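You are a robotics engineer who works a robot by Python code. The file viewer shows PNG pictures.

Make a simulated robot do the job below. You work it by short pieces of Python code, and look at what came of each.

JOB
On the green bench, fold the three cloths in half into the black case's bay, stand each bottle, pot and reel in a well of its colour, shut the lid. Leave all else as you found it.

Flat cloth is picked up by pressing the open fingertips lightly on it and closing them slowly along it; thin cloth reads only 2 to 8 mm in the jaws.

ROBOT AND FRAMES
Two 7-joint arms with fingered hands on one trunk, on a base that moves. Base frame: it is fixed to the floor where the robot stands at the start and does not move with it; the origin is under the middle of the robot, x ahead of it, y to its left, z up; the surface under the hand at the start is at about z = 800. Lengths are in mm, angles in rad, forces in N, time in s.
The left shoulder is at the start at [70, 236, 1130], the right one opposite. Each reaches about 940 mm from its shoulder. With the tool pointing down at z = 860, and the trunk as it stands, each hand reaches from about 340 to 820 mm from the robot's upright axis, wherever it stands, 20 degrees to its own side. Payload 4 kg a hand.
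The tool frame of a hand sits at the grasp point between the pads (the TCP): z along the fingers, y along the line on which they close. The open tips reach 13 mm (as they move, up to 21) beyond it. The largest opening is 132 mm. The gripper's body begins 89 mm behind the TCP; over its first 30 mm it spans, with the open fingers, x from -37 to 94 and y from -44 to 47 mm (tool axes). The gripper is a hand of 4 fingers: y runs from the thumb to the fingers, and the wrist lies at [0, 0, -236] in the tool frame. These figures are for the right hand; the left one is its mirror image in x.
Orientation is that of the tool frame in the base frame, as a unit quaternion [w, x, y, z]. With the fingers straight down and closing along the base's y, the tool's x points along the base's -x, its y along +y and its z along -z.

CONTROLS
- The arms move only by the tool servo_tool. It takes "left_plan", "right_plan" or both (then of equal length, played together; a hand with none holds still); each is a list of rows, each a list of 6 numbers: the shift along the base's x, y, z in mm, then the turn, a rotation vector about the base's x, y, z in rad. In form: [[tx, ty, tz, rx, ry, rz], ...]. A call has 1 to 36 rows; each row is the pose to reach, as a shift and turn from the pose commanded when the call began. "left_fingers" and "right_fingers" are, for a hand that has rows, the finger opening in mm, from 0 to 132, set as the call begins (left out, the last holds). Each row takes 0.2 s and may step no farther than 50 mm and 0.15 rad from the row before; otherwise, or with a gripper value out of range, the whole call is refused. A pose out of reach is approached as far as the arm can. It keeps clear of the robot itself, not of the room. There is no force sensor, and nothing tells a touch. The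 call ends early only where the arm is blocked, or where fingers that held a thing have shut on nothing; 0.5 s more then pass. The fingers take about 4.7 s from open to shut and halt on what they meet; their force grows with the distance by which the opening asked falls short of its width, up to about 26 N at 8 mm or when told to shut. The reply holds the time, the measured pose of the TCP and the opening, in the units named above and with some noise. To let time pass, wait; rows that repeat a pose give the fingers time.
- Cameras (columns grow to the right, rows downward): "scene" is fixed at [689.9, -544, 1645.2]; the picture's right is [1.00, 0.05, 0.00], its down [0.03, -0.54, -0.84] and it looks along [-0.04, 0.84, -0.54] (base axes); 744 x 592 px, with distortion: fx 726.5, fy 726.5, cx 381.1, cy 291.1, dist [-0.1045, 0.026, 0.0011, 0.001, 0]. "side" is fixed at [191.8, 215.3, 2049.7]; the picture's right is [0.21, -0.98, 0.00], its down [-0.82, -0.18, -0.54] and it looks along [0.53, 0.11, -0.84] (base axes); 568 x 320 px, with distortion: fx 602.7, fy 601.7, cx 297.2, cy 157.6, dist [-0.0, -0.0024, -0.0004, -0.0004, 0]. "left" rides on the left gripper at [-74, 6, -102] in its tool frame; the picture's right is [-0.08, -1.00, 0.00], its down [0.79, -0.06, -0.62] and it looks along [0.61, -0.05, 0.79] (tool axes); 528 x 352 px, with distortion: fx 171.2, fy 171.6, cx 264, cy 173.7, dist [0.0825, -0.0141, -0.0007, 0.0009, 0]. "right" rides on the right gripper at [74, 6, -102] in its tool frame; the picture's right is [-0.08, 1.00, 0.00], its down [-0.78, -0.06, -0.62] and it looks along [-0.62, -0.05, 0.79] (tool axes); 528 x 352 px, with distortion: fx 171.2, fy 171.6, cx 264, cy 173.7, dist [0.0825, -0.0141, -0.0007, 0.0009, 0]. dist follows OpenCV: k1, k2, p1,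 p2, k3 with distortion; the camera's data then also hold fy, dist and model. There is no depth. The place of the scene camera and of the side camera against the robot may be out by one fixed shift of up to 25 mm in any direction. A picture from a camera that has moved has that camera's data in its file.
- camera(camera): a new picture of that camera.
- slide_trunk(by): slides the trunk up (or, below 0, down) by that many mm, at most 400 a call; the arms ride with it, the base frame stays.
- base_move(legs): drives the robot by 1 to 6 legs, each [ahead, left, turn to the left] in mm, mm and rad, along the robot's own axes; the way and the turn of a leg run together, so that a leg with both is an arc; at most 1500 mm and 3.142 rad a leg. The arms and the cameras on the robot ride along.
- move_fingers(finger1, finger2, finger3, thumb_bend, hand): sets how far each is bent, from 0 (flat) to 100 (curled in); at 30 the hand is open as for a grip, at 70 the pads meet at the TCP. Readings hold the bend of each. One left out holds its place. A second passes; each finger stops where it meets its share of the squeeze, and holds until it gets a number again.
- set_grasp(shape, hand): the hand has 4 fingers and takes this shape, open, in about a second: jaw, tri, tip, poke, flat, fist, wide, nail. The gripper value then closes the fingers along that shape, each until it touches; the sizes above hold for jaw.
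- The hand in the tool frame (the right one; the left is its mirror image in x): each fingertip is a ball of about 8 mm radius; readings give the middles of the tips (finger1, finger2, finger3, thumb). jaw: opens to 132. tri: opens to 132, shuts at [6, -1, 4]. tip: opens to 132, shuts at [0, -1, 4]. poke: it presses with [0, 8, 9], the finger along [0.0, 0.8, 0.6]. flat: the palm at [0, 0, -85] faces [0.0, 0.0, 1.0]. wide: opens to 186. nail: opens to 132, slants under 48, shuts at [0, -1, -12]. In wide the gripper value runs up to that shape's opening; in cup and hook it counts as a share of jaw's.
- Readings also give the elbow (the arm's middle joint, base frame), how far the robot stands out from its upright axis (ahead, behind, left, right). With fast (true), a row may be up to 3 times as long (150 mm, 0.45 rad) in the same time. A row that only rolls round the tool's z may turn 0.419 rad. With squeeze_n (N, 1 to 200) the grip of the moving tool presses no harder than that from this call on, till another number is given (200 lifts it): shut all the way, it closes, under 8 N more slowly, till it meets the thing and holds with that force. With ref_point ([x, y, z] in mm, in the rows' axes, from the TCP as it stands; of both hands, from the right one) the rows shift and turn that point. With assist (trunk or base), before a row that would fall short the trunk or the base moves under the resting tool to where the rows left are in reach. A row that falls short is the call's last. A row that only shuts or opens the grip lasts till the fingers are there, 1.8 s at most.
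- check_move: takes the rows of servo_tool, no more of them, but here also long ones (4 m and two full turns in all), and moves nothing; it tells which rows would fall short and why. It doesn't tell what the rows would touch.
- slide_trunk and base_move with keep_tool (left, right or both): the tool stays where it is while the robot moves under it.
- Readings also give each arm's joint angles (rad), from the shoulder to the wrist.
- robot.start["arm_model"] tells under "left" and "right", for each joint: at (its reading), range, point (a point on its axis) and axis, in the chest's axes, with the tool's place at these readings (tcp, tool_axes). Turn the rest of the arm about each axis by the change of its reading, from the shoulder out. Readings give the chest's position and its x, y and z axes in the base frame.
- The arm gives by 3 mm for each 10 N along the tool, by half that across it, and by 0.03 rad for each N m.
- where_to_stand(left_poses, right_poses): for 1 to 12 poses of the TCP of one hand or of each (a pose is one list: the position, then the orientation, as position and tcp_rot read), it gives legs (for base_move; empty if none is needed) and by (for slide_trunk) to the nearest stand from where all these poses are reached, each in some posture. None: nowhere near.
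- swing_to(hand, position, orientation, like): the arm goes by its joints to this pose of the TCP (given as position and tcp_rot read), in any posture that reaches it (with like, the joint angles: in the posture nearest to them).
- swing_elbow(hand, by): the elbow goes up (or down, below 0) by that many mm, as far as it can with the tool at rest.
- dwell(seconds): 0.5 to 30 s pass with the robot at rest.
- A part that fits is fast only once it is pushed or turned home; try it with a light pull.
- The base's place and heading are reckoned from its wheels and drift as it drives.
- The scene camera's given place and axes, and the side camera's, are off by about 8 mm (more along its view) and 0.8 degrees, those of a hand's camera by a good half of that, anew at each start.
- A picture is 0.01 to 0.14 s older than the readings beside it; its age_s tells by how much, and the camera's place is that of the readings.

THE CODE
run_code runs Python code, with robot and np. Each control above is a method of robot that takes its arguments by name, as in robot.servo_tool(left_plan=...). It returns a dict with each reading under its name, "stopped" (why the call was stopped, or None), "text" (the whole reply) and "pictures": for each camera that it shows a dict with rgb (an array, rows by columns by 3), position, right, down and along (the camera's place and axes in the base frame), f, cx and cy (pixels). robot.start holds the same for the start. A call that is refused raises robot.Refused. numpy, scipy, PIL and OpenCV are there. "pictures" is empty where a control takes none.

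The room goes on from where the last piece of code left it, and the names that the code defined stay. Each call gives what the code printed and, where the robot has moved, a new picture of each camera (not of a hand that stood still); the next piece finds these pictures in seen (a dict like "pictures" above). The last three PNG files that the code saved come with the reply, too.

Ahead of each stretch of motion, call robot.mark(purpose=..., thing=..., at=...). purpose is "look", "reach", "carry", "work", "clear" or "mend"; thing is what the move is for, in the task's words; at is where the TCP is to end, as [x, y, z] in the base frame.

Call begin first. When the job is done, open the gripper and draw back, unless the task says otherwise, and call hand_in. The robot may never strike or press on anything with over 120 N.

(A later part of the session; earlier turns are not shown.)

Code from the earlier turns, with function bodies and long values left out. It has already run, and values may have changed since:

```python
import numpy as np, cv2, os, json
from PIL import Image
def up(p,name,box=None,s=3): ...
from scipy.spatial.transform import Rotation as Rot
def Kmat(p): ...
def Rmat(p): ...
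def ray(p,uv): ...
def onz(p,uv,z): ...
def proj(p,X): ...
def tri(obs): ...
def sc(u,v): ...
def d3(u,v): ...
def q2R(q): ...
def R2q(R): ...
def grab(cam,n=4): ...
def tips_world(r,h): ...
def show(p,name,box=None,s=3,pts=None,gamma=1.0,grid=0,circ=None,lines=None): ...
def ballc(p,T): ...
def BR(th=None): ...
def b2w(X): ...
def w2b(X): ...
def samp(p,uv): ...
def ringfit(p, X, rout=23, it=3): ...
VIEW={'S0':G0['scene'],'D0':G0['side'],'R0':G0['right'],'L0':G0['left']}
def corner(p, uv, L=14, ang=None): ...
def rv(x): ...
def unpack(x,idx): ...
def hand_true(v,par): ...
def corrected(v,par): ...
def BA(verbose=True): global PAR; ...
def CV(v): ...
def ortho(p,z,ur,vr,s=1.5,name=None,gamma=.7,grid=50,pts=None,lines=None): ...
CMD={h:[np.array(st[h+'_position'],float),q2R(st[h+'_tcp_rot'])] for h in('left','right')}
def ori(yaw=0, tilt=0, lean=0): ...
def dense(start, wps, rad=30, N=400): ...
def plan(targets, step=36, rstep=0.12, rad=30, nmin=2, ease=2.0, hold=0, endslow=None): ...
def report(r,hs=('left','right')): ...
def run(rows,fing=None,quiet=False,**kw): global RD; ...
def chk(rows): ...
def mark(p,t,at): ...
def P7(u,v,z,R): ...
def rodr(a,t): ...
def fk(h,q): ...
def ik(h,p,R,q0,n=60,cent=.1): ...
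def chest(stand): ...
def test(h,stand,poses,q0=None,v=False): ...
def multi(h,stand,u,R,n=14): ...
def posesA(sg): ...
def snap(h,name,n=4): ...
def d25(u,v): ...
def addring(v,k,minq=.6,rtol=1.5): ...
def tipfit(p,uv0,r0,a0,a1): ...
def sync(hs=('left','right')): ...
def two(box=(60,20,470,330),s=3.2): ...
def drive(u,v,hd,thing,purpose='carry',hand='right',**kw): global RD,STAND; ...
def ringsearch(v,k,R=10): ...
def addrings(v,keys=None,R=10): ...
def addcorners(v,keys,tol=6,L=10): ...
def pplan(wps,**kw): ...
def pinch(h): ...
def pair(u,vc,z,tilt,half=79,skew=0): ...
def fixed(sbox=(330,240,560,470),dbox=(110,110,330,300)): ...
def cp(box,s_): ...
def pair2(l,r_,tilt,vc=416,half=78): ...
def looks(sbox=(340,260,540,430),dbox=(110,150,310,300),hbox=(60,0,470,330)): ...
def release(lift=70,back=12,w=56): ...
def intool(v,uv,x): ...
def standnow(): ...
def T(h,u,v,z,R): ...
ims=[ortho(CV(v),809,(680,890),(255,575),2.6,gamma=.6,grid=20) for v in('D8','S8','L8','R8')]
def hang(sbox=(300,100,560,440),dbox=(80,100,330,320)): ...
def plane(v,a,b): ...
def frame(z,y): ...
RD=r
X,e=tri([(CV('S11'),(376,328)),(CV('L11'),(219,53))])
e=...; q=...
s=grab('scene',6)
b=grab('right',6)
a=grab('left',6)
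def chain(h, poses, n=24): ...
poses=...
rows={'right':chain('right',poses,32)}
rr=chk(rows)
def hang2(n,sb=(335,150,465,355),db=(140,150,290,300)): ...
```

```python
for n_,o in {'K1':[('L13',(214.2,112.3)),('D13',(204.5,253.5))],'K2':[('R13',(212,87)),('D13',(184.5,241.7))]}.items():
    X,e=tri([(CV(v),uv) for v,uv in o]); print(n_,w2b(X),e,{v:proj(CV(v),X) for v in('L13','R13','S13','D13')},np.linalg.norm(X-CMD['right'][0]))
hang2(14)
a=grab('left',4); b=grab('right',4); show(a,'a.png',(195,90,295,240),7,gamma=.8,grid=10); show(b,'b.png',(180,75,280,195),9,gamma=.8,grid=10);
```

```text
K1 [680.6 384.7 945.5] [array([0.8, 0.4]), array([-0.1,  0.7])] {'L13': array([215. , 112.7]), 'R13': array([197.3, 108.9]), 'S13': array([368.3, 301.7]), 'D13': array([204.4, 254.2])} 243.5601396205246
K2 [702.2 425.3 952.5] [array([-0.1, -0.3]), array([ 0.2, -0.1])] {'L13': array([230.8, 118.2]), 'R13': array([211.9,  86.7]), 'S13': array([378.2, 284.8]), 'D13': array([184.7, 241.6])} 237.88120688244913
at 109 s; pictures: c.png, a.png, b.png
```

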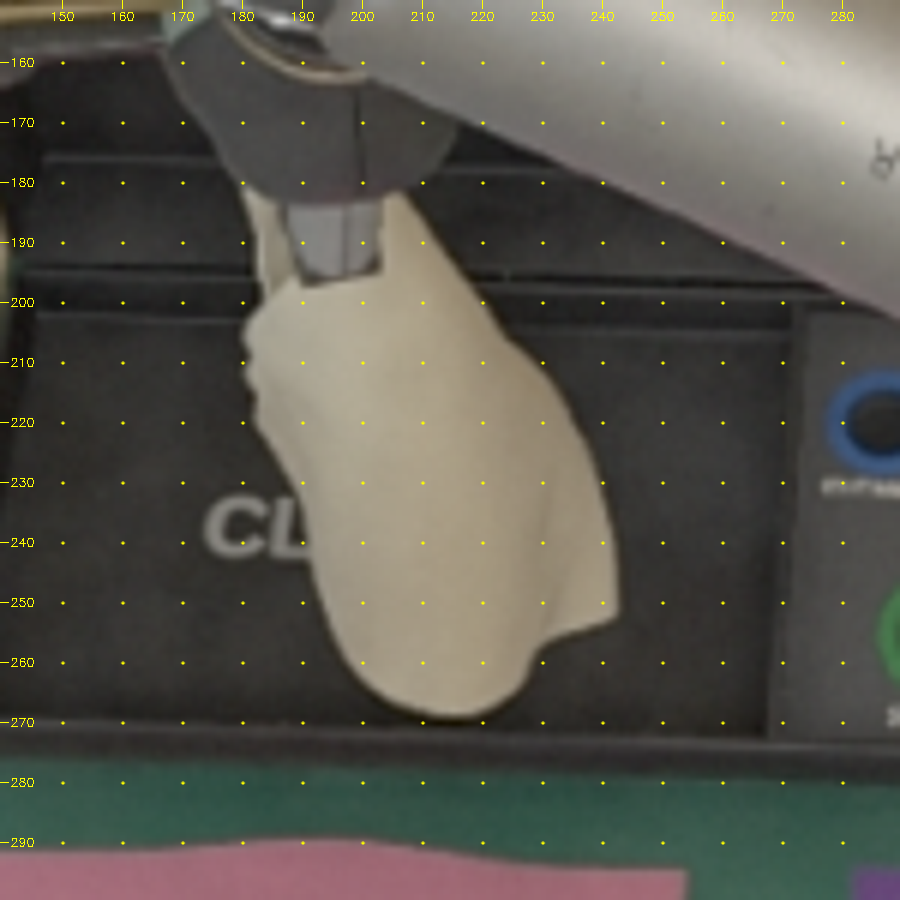

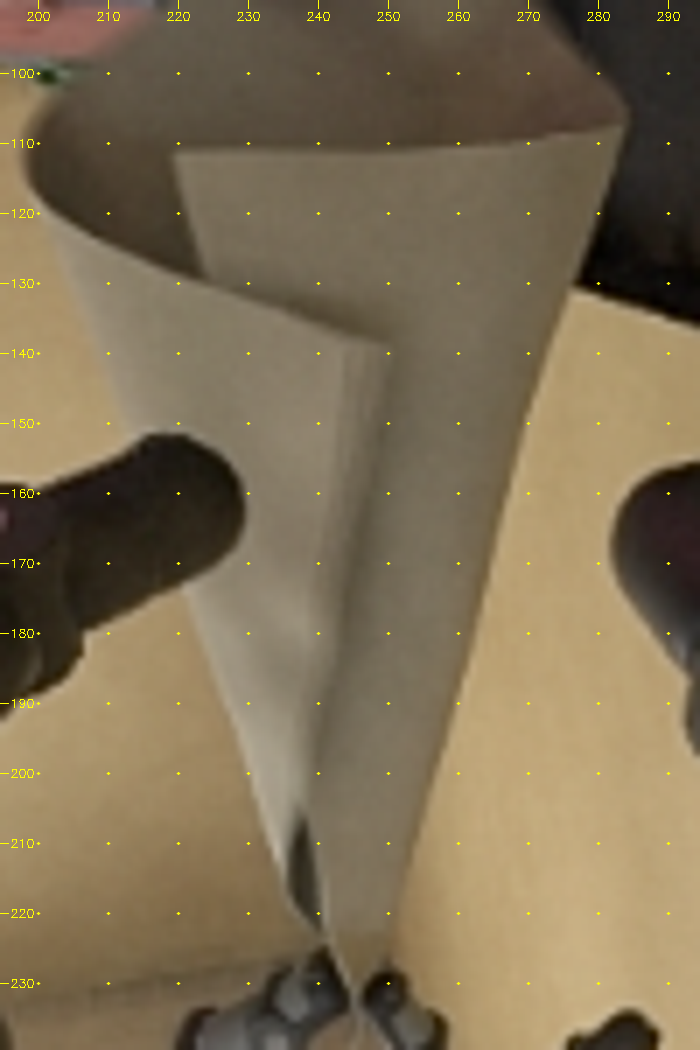

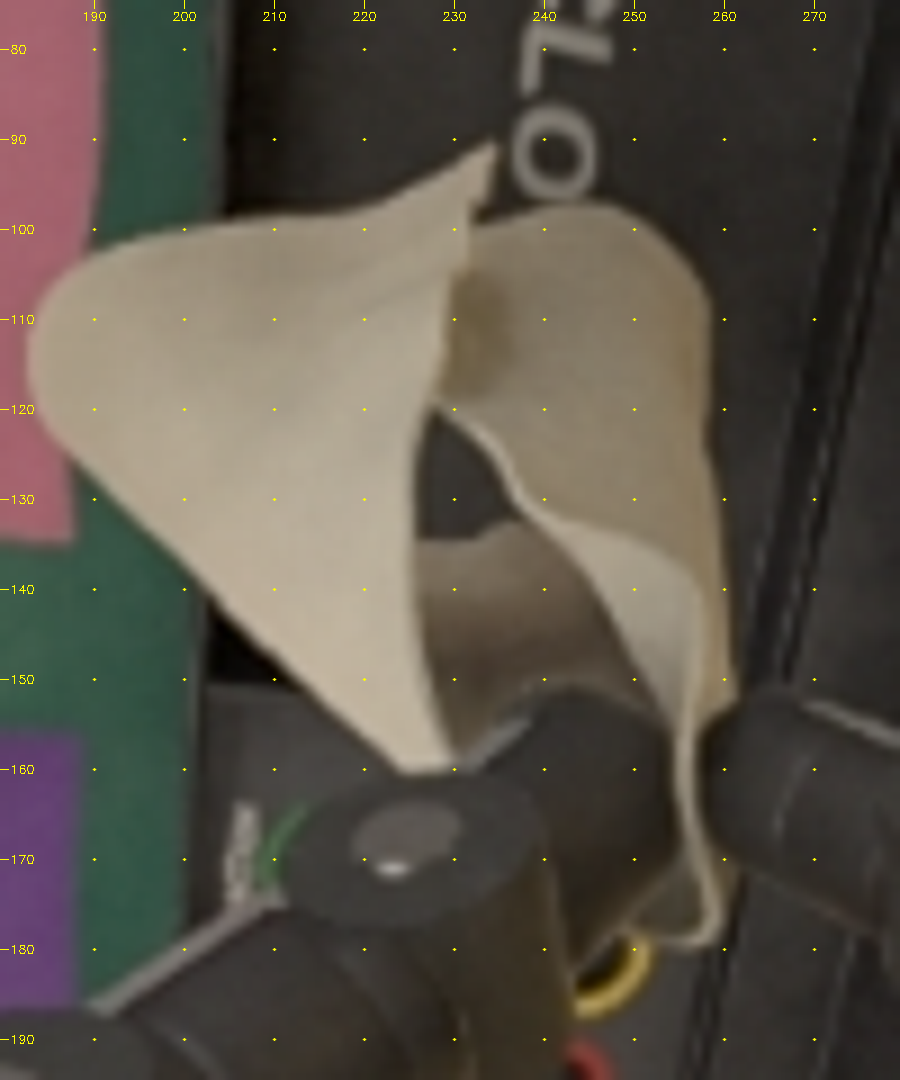

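```python
for i in range(4):
    a=robot.camera(camera='left')['pictures']['left']; b=robot.camera(camera='right')['pictures']['right']
    if i==0: ims=[]
    ims.append(np.concatenate([show(a,None,(190,50,300,200),3,gamma=.8),show(b,None,(170,60,280,210),3,gamma=.8)],0))
Image.fromarray(np.concatenate(ims,1)).save('d.png')
hang2(15)
show(VIEW['L15'],'a.png',(185,50,305,200),7,gamma=.8,grid=10); show(VIEW['R15'],'b.png',(175,75,280,195),9,gamma=.8,grid=10); Image.fromarray(np.concatenate(ims,1)).save('d.png')
```

```text
at 109 s; pictures: a.png, b.png, d.png
```

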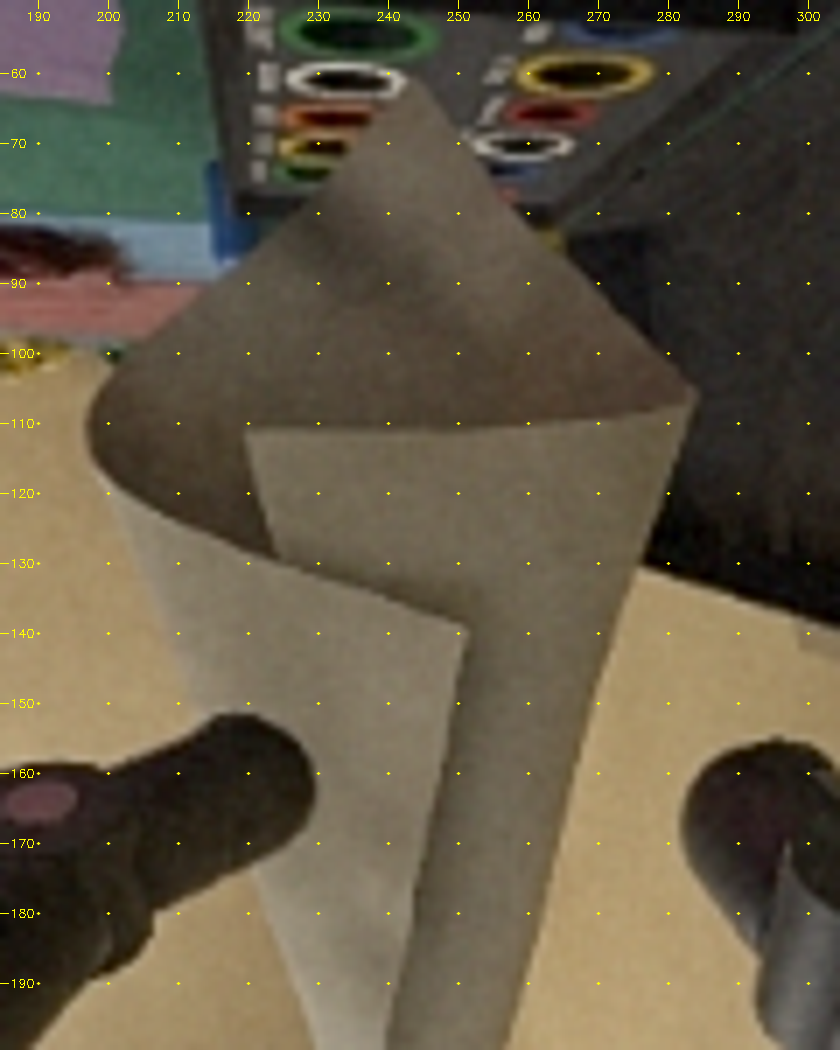

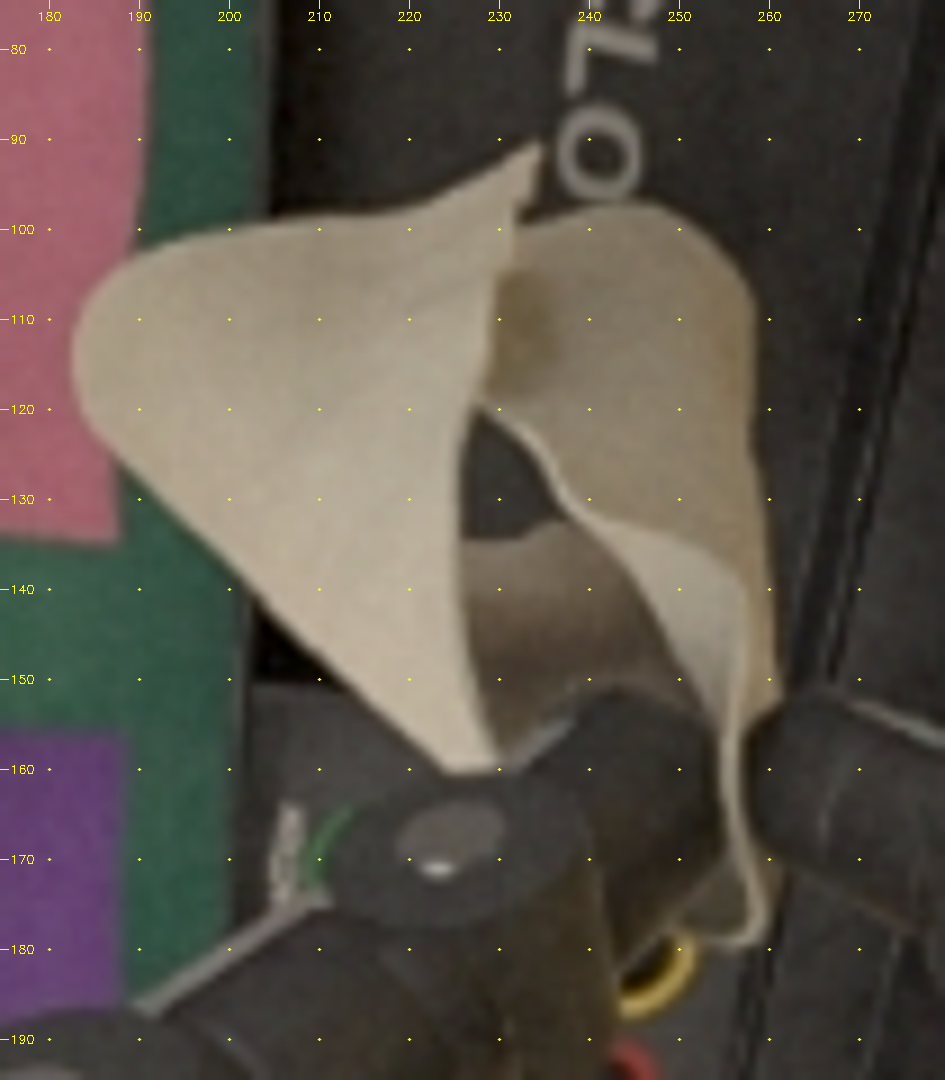

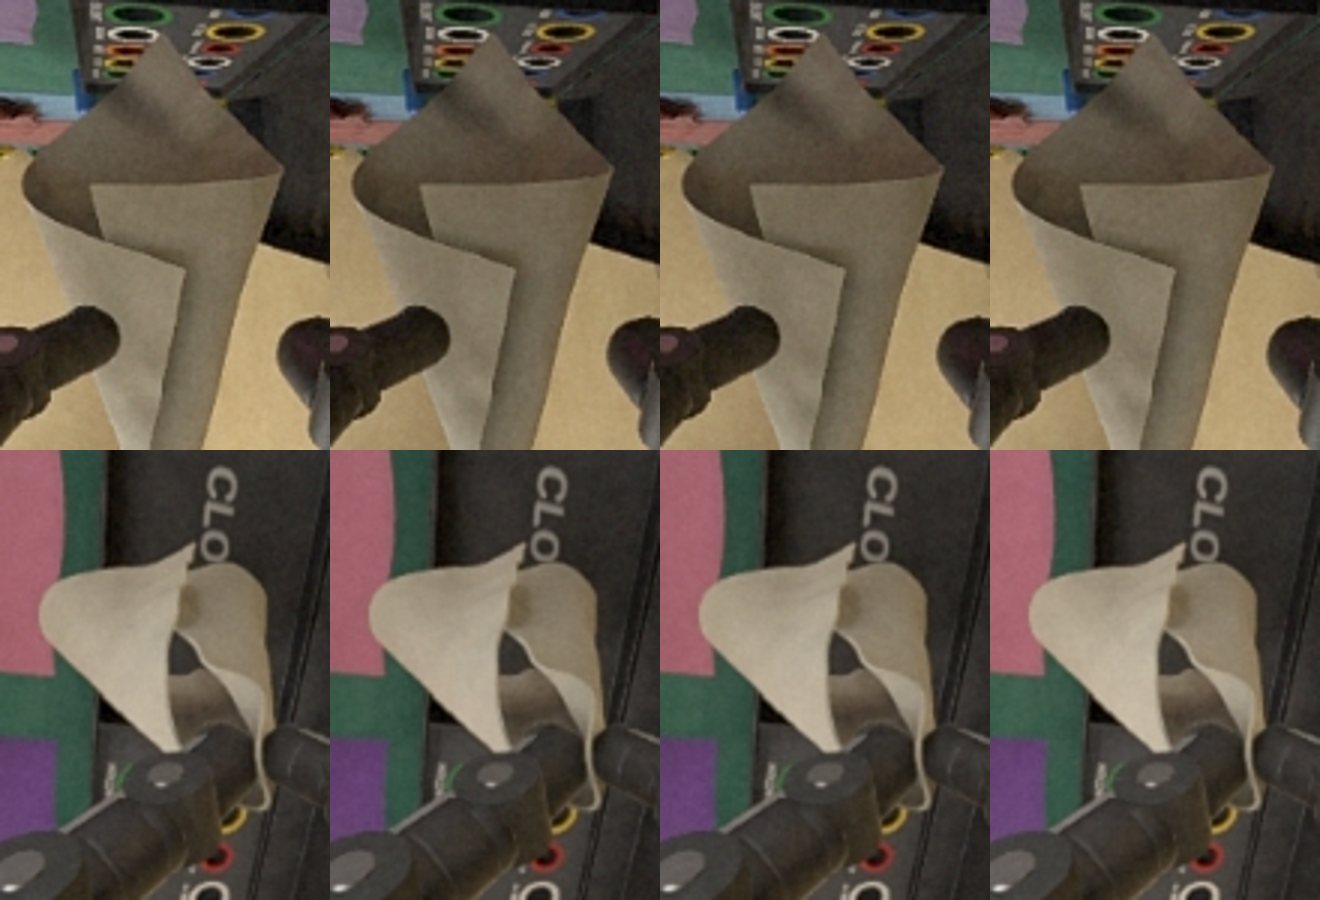

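```python
K2,e=tri([(CV('L15'),(251.3,139)),(CV('R15'),(234.8,90.3))]); print('K2',w2b(K2),e,np.linalg.norm(K2-CMD['right'][0]))
pin=CMD['right'][0]+CMD['right'][1]@[0,-2,4]
p=CV('L15'); d_=ray(p,(219.3,111))[0]
for dist in (170,180,190,200,210,220): X=p['position']+d_*dist; print('K1?',w2b(X),np.linalg.norm(X-pin).round(),proj(CV('R15'),X),proj(CV('D15'),X))
for n_,a_,b_ in[('near',(197.5,111),(182.5,114)),('mid2',(224,129),(215,98.5)),('far',(284,107),(258,106)),('K1edge',(252,111.3),(232,100))]:
    X,e=tri([(CV('L15'),a_),(CV('R15'),b_)]); print(n_,w2b(X),e,np.linalg.norm(X-pin).round())
```

```text
K2 [732.8 428.3 981.7] [array([2. , 0.3]), array([-1.9, -0.1])] 209.18622296225303
K1? [688.2 512.3 944.5] 272.0 [205.3  16.2] [139.9 248. ]
K1? [688.1 502.3 944.4] 268.0 [204.9  25.2] [145.  248.3]
K1? [688.1 492.3 944.3] 263.0 [204.6  33.9] [150.1 248.6]
K1? [688.  482.3 944.2] 259.0 [204.3  42.2] [155.2 248.8]
K1? [687.9 472.3 944.1] 256.0 [204.   50.2] [160.3 249.1]
K1? [687.8 462.3 944. ] 253.0 [203.6  58. ] [165.4 249.4]
near [655.6 371.4 943.6] [array([ 1.1, -0. ]), array([-1.1, -0.3])] 247.0
mid2 [699.6 409.5 968.7] [array([5.3, 0.4]), array([-4.9, -1. ])] 215.0
far [788.9 409.7 937.9] [array([2.4, 0.7]), array([-1.9,  0.2])] 254.0
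K1edge [737.  411.3 943.6] [array([1.6, 0.3]), array([-1.3, -0.1])] 240.0
at 109 s; pictures: none, as the robot has not moved
```

```python
def dirv(az,el): az,el=np.radians([az,el]); return np.array([np.cos(el)*np.cos(az),np.cos(el)*np.sin(az),np.sin(el)])
sn=standnow()
for dz in (70,120):
  for az,el in [(-20,30),(-20,45),(-40,35),(0,35)]:
    R=frame(dirv(az,el),dirv(az+90,0)); s_=(*sn[:3],sn[3]+dz); c_,Rz_=chest(s_); q=np.array(RD['left_joint angles']); R0=CMD['left'][1]
    from scipy.spatial.transform import Slerp
    sl=Slerp([0,1],Rot.from_matrix([R0,R])); p0=CMD['left'][0]+[0,0,dz]; p1=b2w([699,397,955+dz])
    for t in np.linspace(.1,1,10): q,e,mg,P=ik('left',Rz_.T@(p0+(p1-p0)*t-c_),Rz_.T@sl(t).as_matrix(),q,30)
    print(dz,az,el,'turn %.0f'%np.degrees((Rot.from_matrix(R)*Rot.from_matrix(R0).inv()).magnitude()),q.round(2).tolist(),'err %.0f'%e,'mg %.2f'%mg.min(),'elbow',w2b(Rz_@P[3]+c_).round(),'wrist',w2b(Rz_@P[5]+c_).round())
```

```text
70 -20 30 turn 178 [-0.08, -0.05, 0.07, 1.49, -0.61, 0.64, 1.42] err 0 mg 0.35 elbow [169. 454. 993.] wrist [507. 467. 907.]
70 -20 45 turn 171 [0.07, 0.03, -0.09, 1.18, -0.5, 1.09, 1.41] err 0 mg 0.43 elbow [220. 482. 998.] wrist [542. 454. 858.]
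70 -40 35 turn 179 [0.11, 0.22, -0.14, 1.25, -0.69, 0.94, 1.61] err 0 mg 0.62 elbow [ 227.  547. 1008.] wrist [551. 521. 889.]
70 0 35 turn 173 [-0.11, -0.21, 0.03, 1.43, -0.36, 0.81, 1.22] err 0 mg 0.19 elbow [ 167.  396. 1000.] wrist [505. 397. 889.]
120 -20 30 turn 178 [-0.08, -0.05, 0.07, 1.49, -0.61, 0.64, 1.42] err 0 mg 0.35 elbow [ 169.  454. 1043.] wrist [507. 467. 957.]
120 -20 45 turn 171 [0.07, 0.03, -0.09, 1.18, -0.5, 1.09, 1.41] err 0 mg 0.43 elbow [ 220.  482. 1048.] wrist [542. 454. 908.]
120 -40 35 turn 179 [0.11, 0.22, -0.14, 1.25, -0.69, 0.94, 1.61] err 0 mg 0.62 elbow [ 227.  547. 1058.] wrist [551. 521. 939.]
120 0 35 turn 173 [-0.11, -0.21, 0.03, 1.43, -0.36, 0.81, 1.22] err 0 mg 0.19 elbow [ 167.  396. 1050.] wrist [505. 397. 939.]
at 109 s; pictures: none, as the robot has not moved
```

```python
poses=[T('right',735,392,1185,ori(-31,12,18)),T('right',748,400,1185,ori(8,9,21))]
rows={'right':chain('right',poses,22)}; rr=chk(rows)
if 'every row' in rr['text']:
    mark('mend','tan cloth',poses[-1][0]); r=run(rows); r=robot.dwell(seconds=2.5); RD=r
hang2(16)
```

```text
22 every row is in reach
right fingertips at the last pose, as now bent (base frame): [[626.0, 585.0, 1210.0], [672.0, 521.0, 1182.0], [670.0, 595.0, 1220.0], [677.0, 505.0, 1177.0]]
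t 114.5 rows 22
right uvz [ 747.1  397.3 1185. ] err [ 0.3 -0.3 -0.4] rot [-1.5 -0.8  5.3] w 0.0 bend [19.0, 71.0, 18.0, 70.0]
at 118 s; pictures: scene, right, side, a.png, b.png, c.png
```

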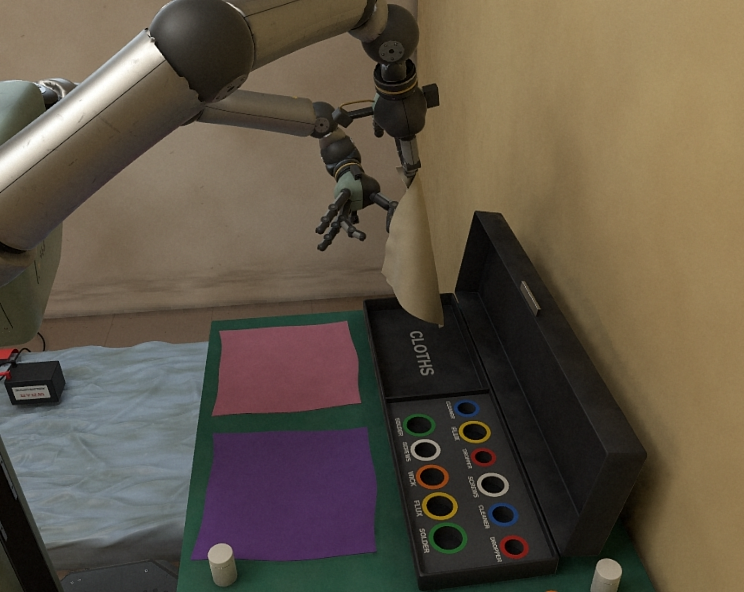

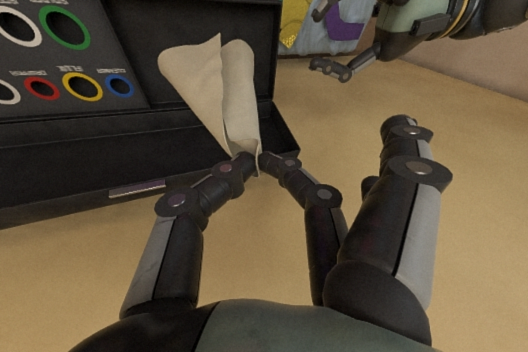

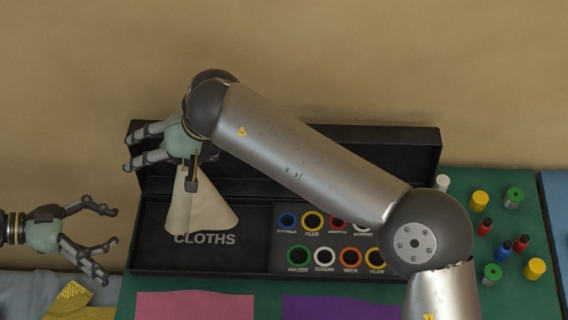

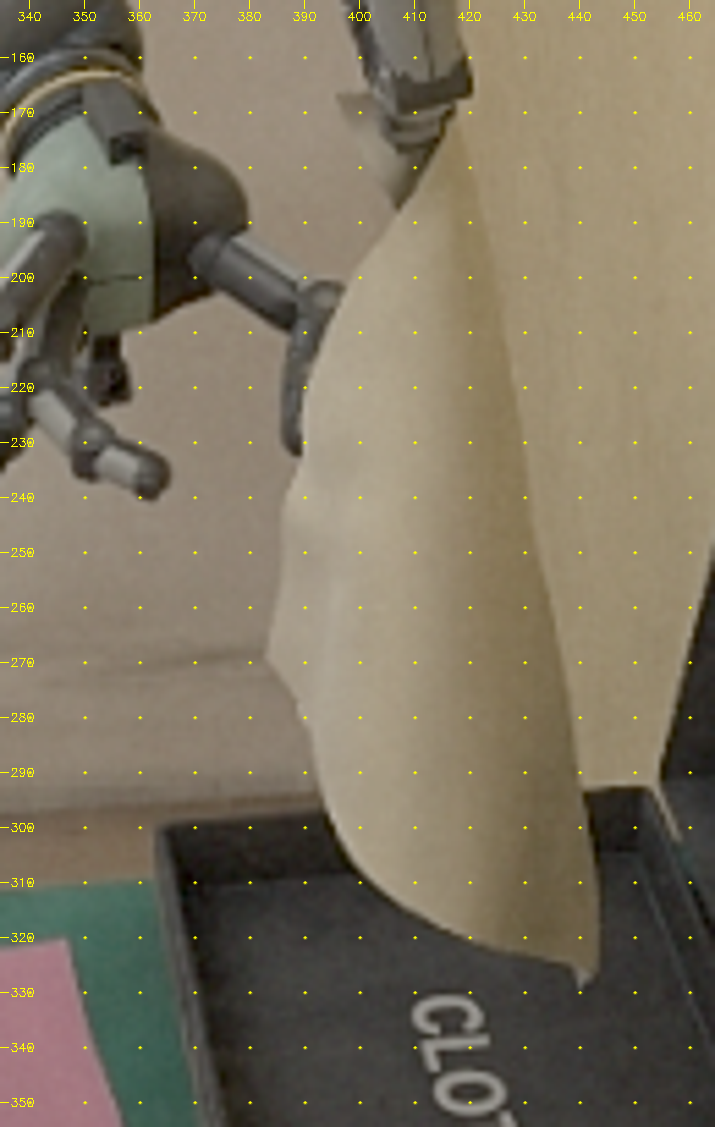

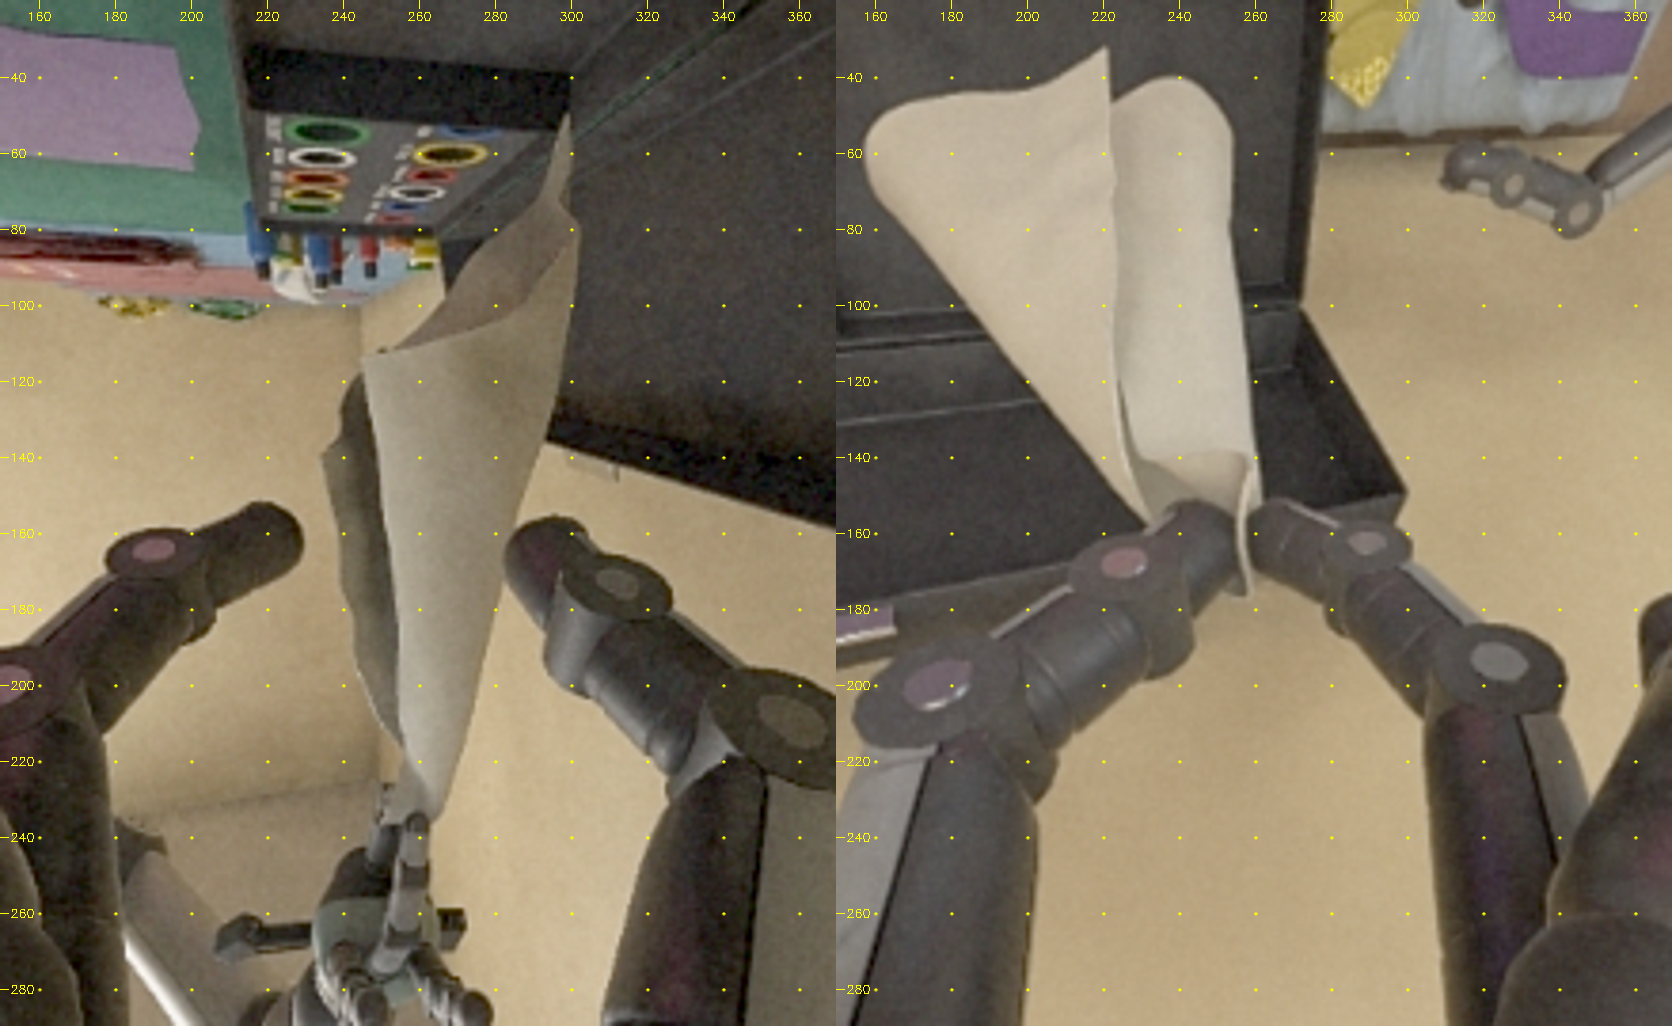

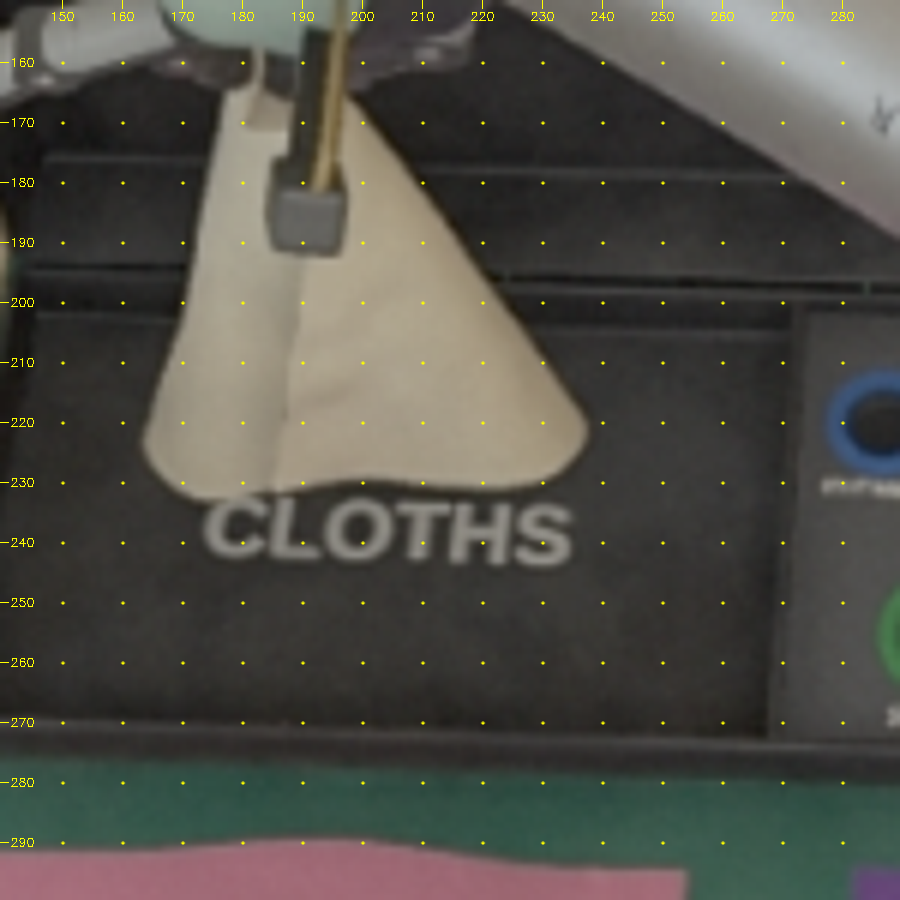

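```python
def tr(o,n_=''):
    X,e=tri([(CV(v),uv) for v,uv in o]); print(n_,w2b(X),e); return X
K2=tr([('S16',(383,269)),('L16',(234.3,139.3)),('R16',(221,31.7))],'K2')
tr([('S16',(388.5,277.5)),('L16',(239.5,131)),('R16',(204,43.7))],'K2 bottom edge')
tr([('L16',(245,113.5)),('R16',(230,42.5)),('D16',(178,233))],'inner rim near')
tr([('L16',(282,98)),('D16',(163.5,223))],'inner rim left')
tr([('S16',(387,240)),('L16',(239.7,172))],'edge up')
tr([('S16',(440.5,329.5)),('L16',(299.5,49.5))],'lowest')
```

```text
K2 [707.2 416.6 985.1] [array([-1.6,  2.1]), array([1.1, 1.7]), array([1. , 1.7])]
K2 bottom edge [717.5 395.7 977.4] [array([0.5, 3.3]), array([1. , 3.2]), array([ 1.6, -1.7])]
inner rim near [722.2 438.2 946.7] [array([1.2, 0.4]), array([ 2.5, -1.3]), array([2.1, 0.3])]
inner rim left [754.8 480.6 928.9] [array([-2.1, -1.3]), array([-0.3, -1.3])]
edge up [ 714.6  423.  1036.7] [array([-2. ,  2.4]), array([2.5, 2.2])]
lowest [809.2 401.3 862.6] [array([-0.9,  0.6]), array([1.1, 0.8])]
at 118 s; pictures: none, as the robot has not moved
```

```python
zB=dirv(-40,-12); RB=frame(zB,dirv(-130,0)); PB=np.array([714,407,994.])
tg={'left':[T('left',*(PB-zB*85),RB),T('left',*(PB-zB*42),RB)]}
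print(test('left',standnow(),[(w2b(p),R) for p,R in tg['left']]+[(PB,RB)],v=True))
rows=plan(tg,step=14,ease=2,endslow=4,rad=40); rr=chk(rows)
if 'every row' in rr['text']:
    mark('mend','tan cloth',b2w(PB)); r=run(rows,{'left':22})
hang2(17,sb=(325,150,455,345))
```

```text
left [ 652.   463.5 1011.5] q [0.28, 1.28, -0.78, 2.11, 0.01, 0.06, -0.51] err 0 margin 0.40 j4 elbow [ 184.8  798.9 1163.2]
left [ 684.2  436.5 1002.5] q [0.36, 1.13, -0.79, 2.04, -0.09, 0.0, -0.55] err 0 margin 0.48 j4 elbow [ 212.8  779.5 1122.1]
left [714. 407. 994.] q [0.43, 0.99, -0.81, 1.96, -0.15, -0.05, -0.6] err 0 margin 0.56 j4 elbow [ 242.6  756.  1090.9]
0.4005775176962212
15 every row is in reach
left fingertips at the last pose, as now bent (base frame): [[538.0, 462.0, 983.0], [593.0, 515.0, 1002.0], [545.0, 456.0, 1028.0], [622.0, 565.0, 1002.0]]
t 121.4 rows 15
left uvz [ 682.8  436.9 1002.9] err [-1.4  0.4  0.4] rot [ 1.8  1.5 -2.5] w 21.6 bend [3.0, 63.0, 1.0, 64.0]
at 122 s; pictures: scene, left, side, a.png, b.png, c.png
```

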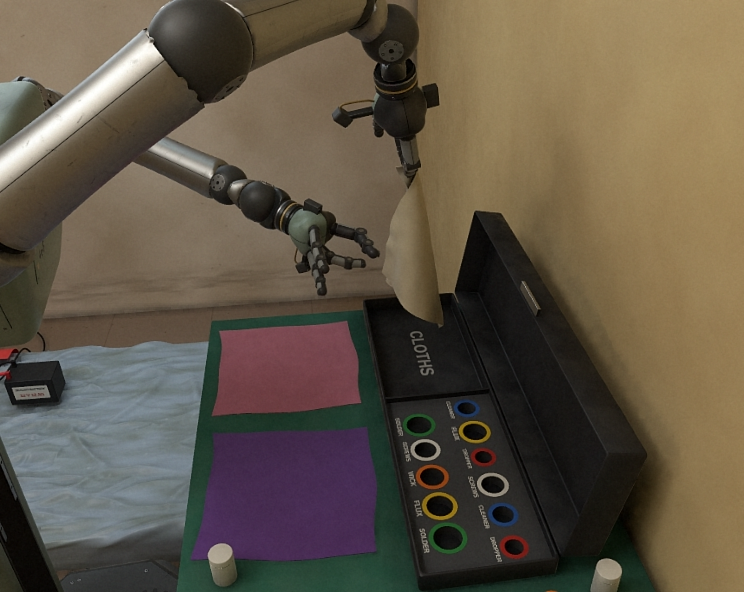

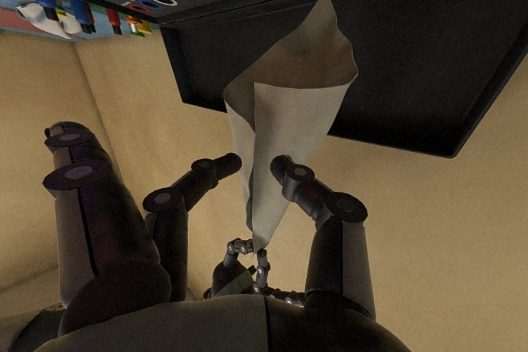

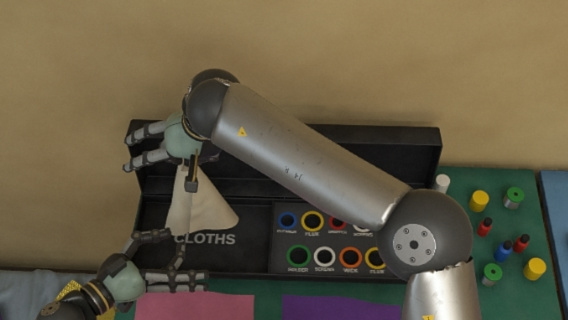

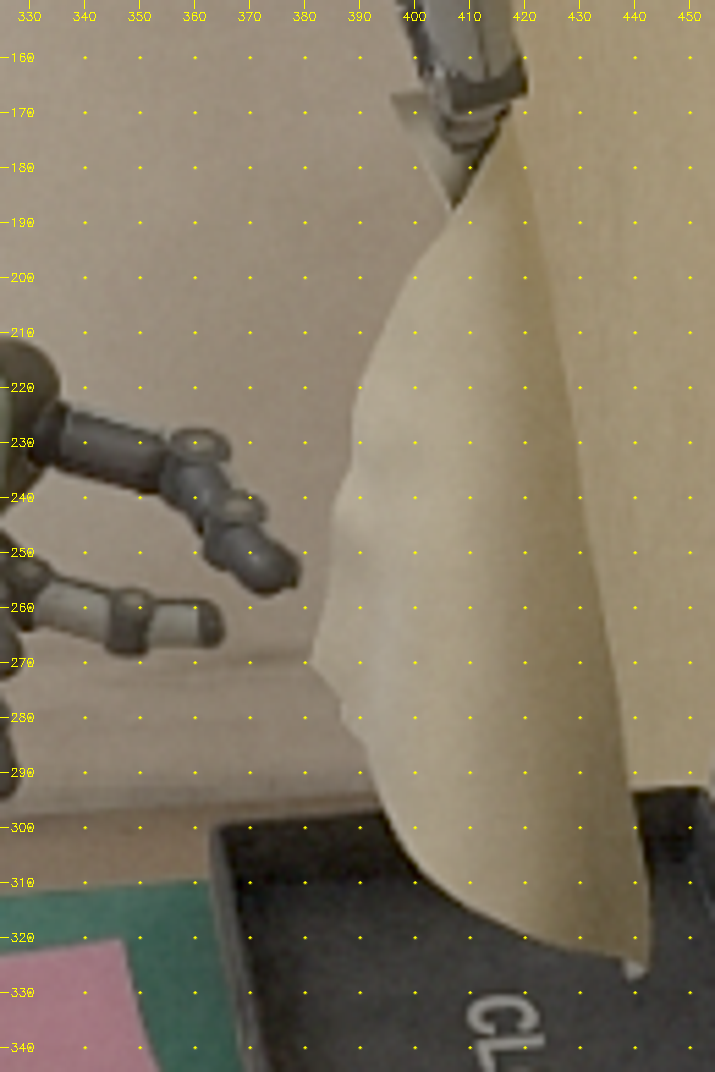

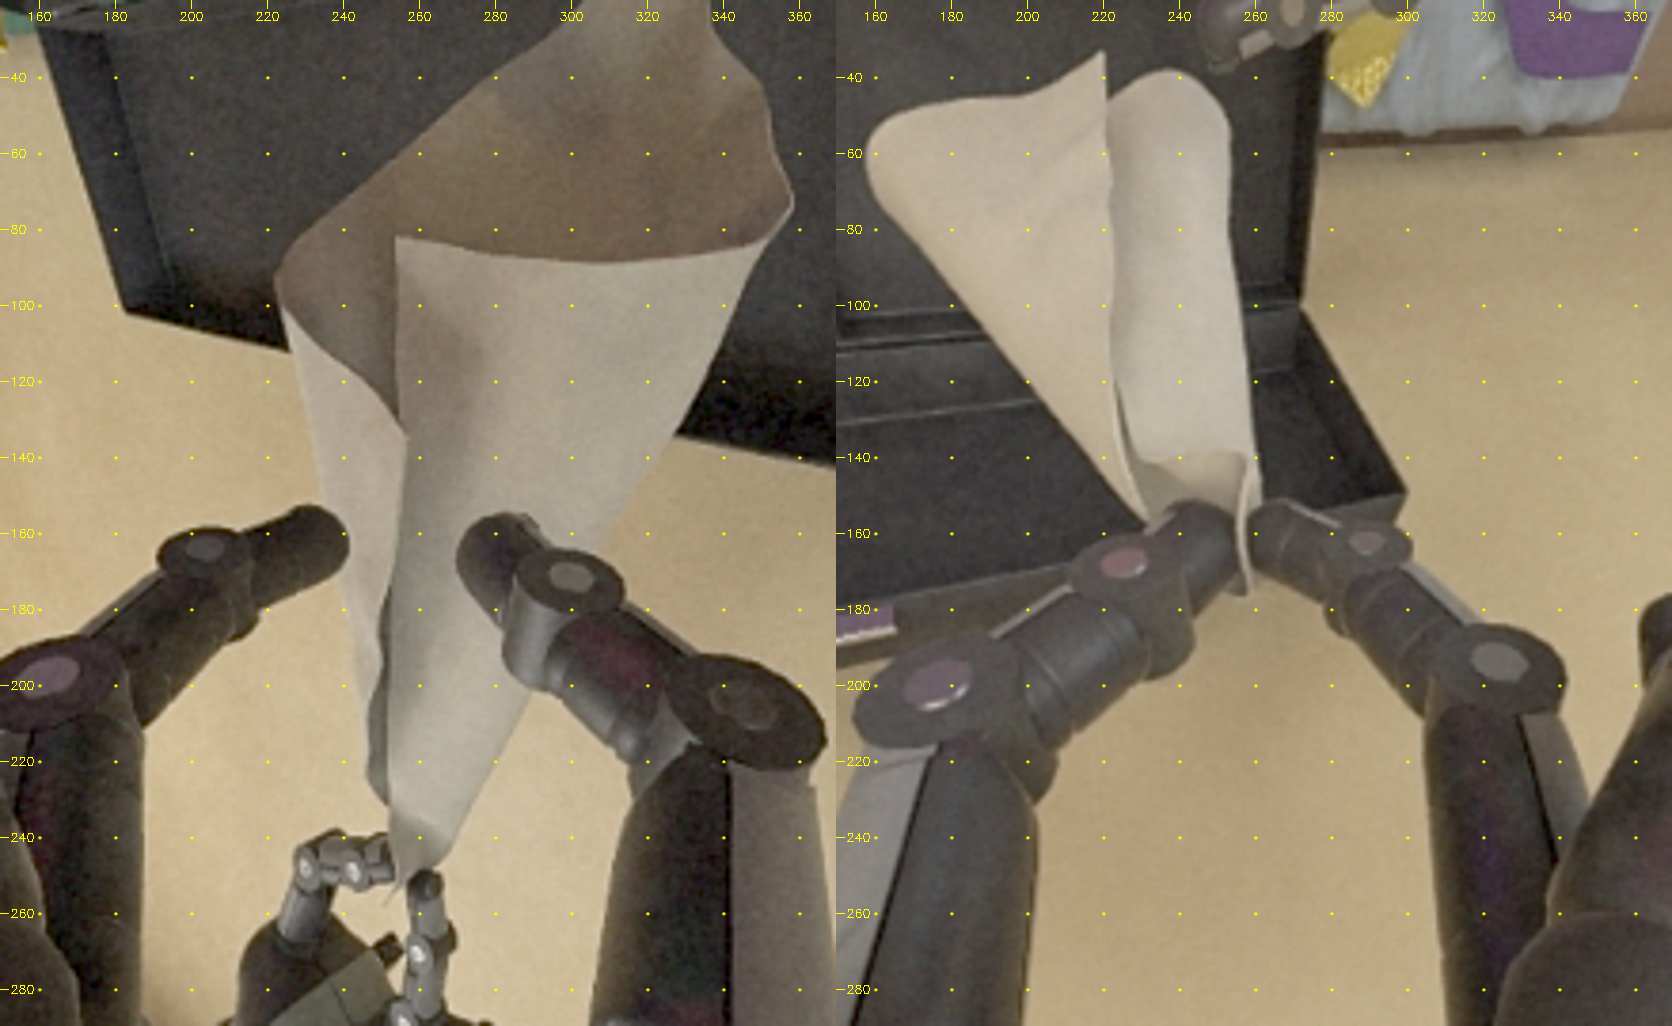

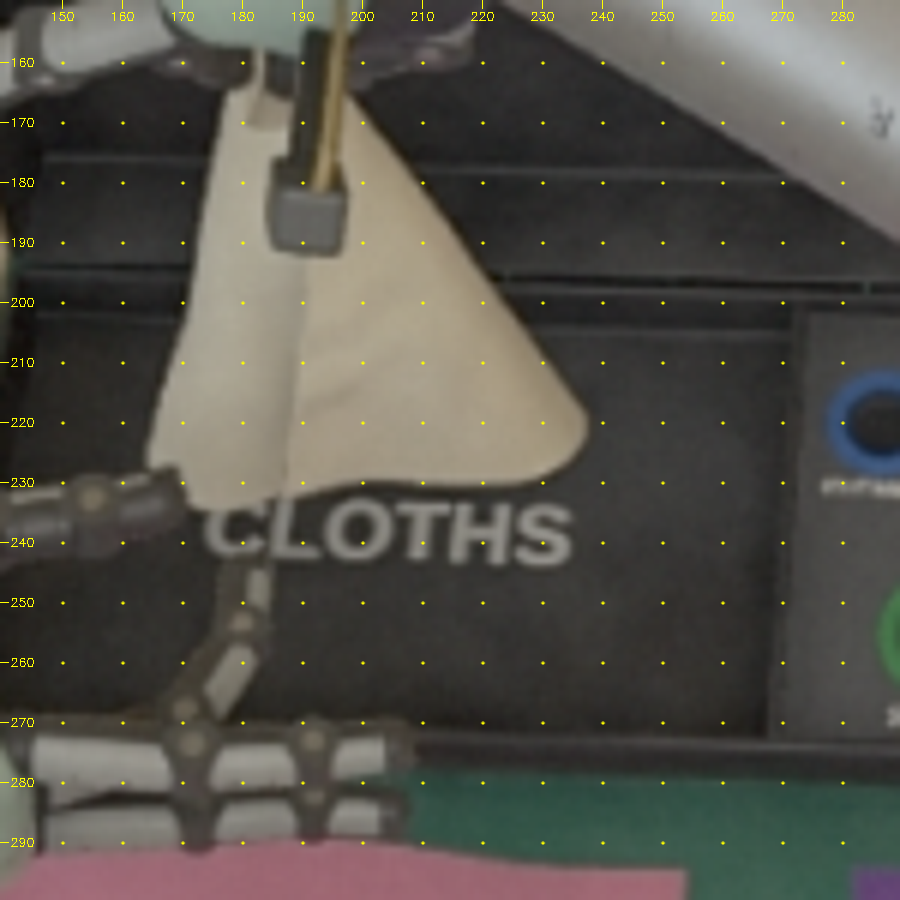

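```python
K2=tr([('S17',(381,270)),('L17',(257,134.3)),('R17',(220,32.8))],'K2')
K1=tr([('L16',(250,112)),('L17',(253.8,81.7))],'K1'); pin=CMD['right'][0]+CMD['right'][1]@[0,-2,4]; print(np.linalg.norm(K1-pin))
p=CV('L17'); d_=ray(p,(253.8,81.7))[0]
for dist in (140,150,160,170,180): X=p['position']+d_*dist; print('K1?',w2b(X),np.linalg.norm(X-pin).round(),proj(CV('L16'),X),proj(CV('R17'),X),proj(CV('D17'),X))
# outer flap's lower rim: match points of L17 with the rim in R17 and D17
rimR=np.array([(220,32.8),(212,39),(203,44),(190,45),(175,45),(165,48),(159,54),(157.5,60)],float); rimD=np.array([(187,232),(195,231),(202,229.7),(215,230),(226,230),(233,227),(237,222),(237.5,218)],float)
def curvehit(p,uv,q,poly):
    d_=ray(p,uv)[0]; X=p['position']+d_*np.arange(80,330,.5)[:,None]; U=proj(q,X)
    t=np.linspace(0,len(poly)-1,300); C=np.c_[np.interp(t,range(len(poly)),poly[:,0]),np.interp(t,range(len(poly)),poly[:,1])]
    dd=np.linalg.norm(U[:,None]-C[None],axis=2).min(1); i=dd.argmin(); return X[i],dd[i]
for uv in[(250,123),(240,114),(230,106),(223,98),(222,92)]:
    a_=curvehit(p,uv,CV('R17'),rimR); b_=curvehit(p,uv,CV('D17'),rimD); print(uv,w2b(a_[0]),round(a_[1],1),w2b(b_[0]),round(b_[1],1))
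rimR2=np.array([(221,46),(228,40.5),(236,37.7),(245,40),(251,47),(253.5,55)],float)
for uv in[(270,85),(290,88),(310,89),(330,87),(350,83)]:
    a_=curvehit(p,uv,CV('R17'),rimR2); print('inner',uv,w2b(a_[0]),round(a_[1],1))
```

```text
K2 [705.7 412.6 986.9] [array([-0.2,  1.4]), array([2.5, 2.9]), array([-0.9, -0.7])]
K1 [737.2 374.6 943.9] [array([0. , 0.1]), array([ 0. , -0.1])]
238.42802750732127
K1? [692.6 414.6 945.4] 243.0 [223.2 112.7] [213.1  11.4] [190.  247.8]
K1? [700.1 407.9 945.2] 241.0 [228.4 112.6] [208.9  19. ] [193.9 244.5]
K1? [707.5 401.3 945. ] 240.0 [233.2 112.5] [204.9  26.3] [197.9 241.2]
K1? [715.  394.6 944.7] 239.0 [237.8 112.4] [201.   33.4] [201.8 238. ]
K1? [722.4 387.9 944.5] 238.0 [242.1 112.3] [197.3  40.1] [205.6 234.7]
(250, 123) [719.1 388.3 980.1] 0.1 [716.2 391.  979.4] 0.1
(240, 114) [721.6 371.4 974.3] 0.1 [719.2 373.9 973.8] 0.1
(230, 106) [724.5 352.8 968.9] 0.1 [722.6 355.  968.6] 0.0
(223, 98) [731.7 332.6 963. ] 4.3 [731.7 332.6 963. ] 0.5
(222, 92) [731.9 331.1 956.9] 6.0 [731.9 331.1 956.9] 2.2
inner (270, 85) [722.8 406.4 946. ] 11.2
inner (290, 88) [724.8 425.4 947.1] 0.1
inner (310, 89) [718.4 446.  946.9] 0.1
inner (330, 87) [721.6 458.8 944.9] 0.0
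inner (350, 83) [729.9 468.5 941.9] 0.0
at 122 s; pictures: none, as the robot has not moved
```

```python
hang2(18)
```

```text
at 122 s; pictures: a.png, b.png, c.png
```

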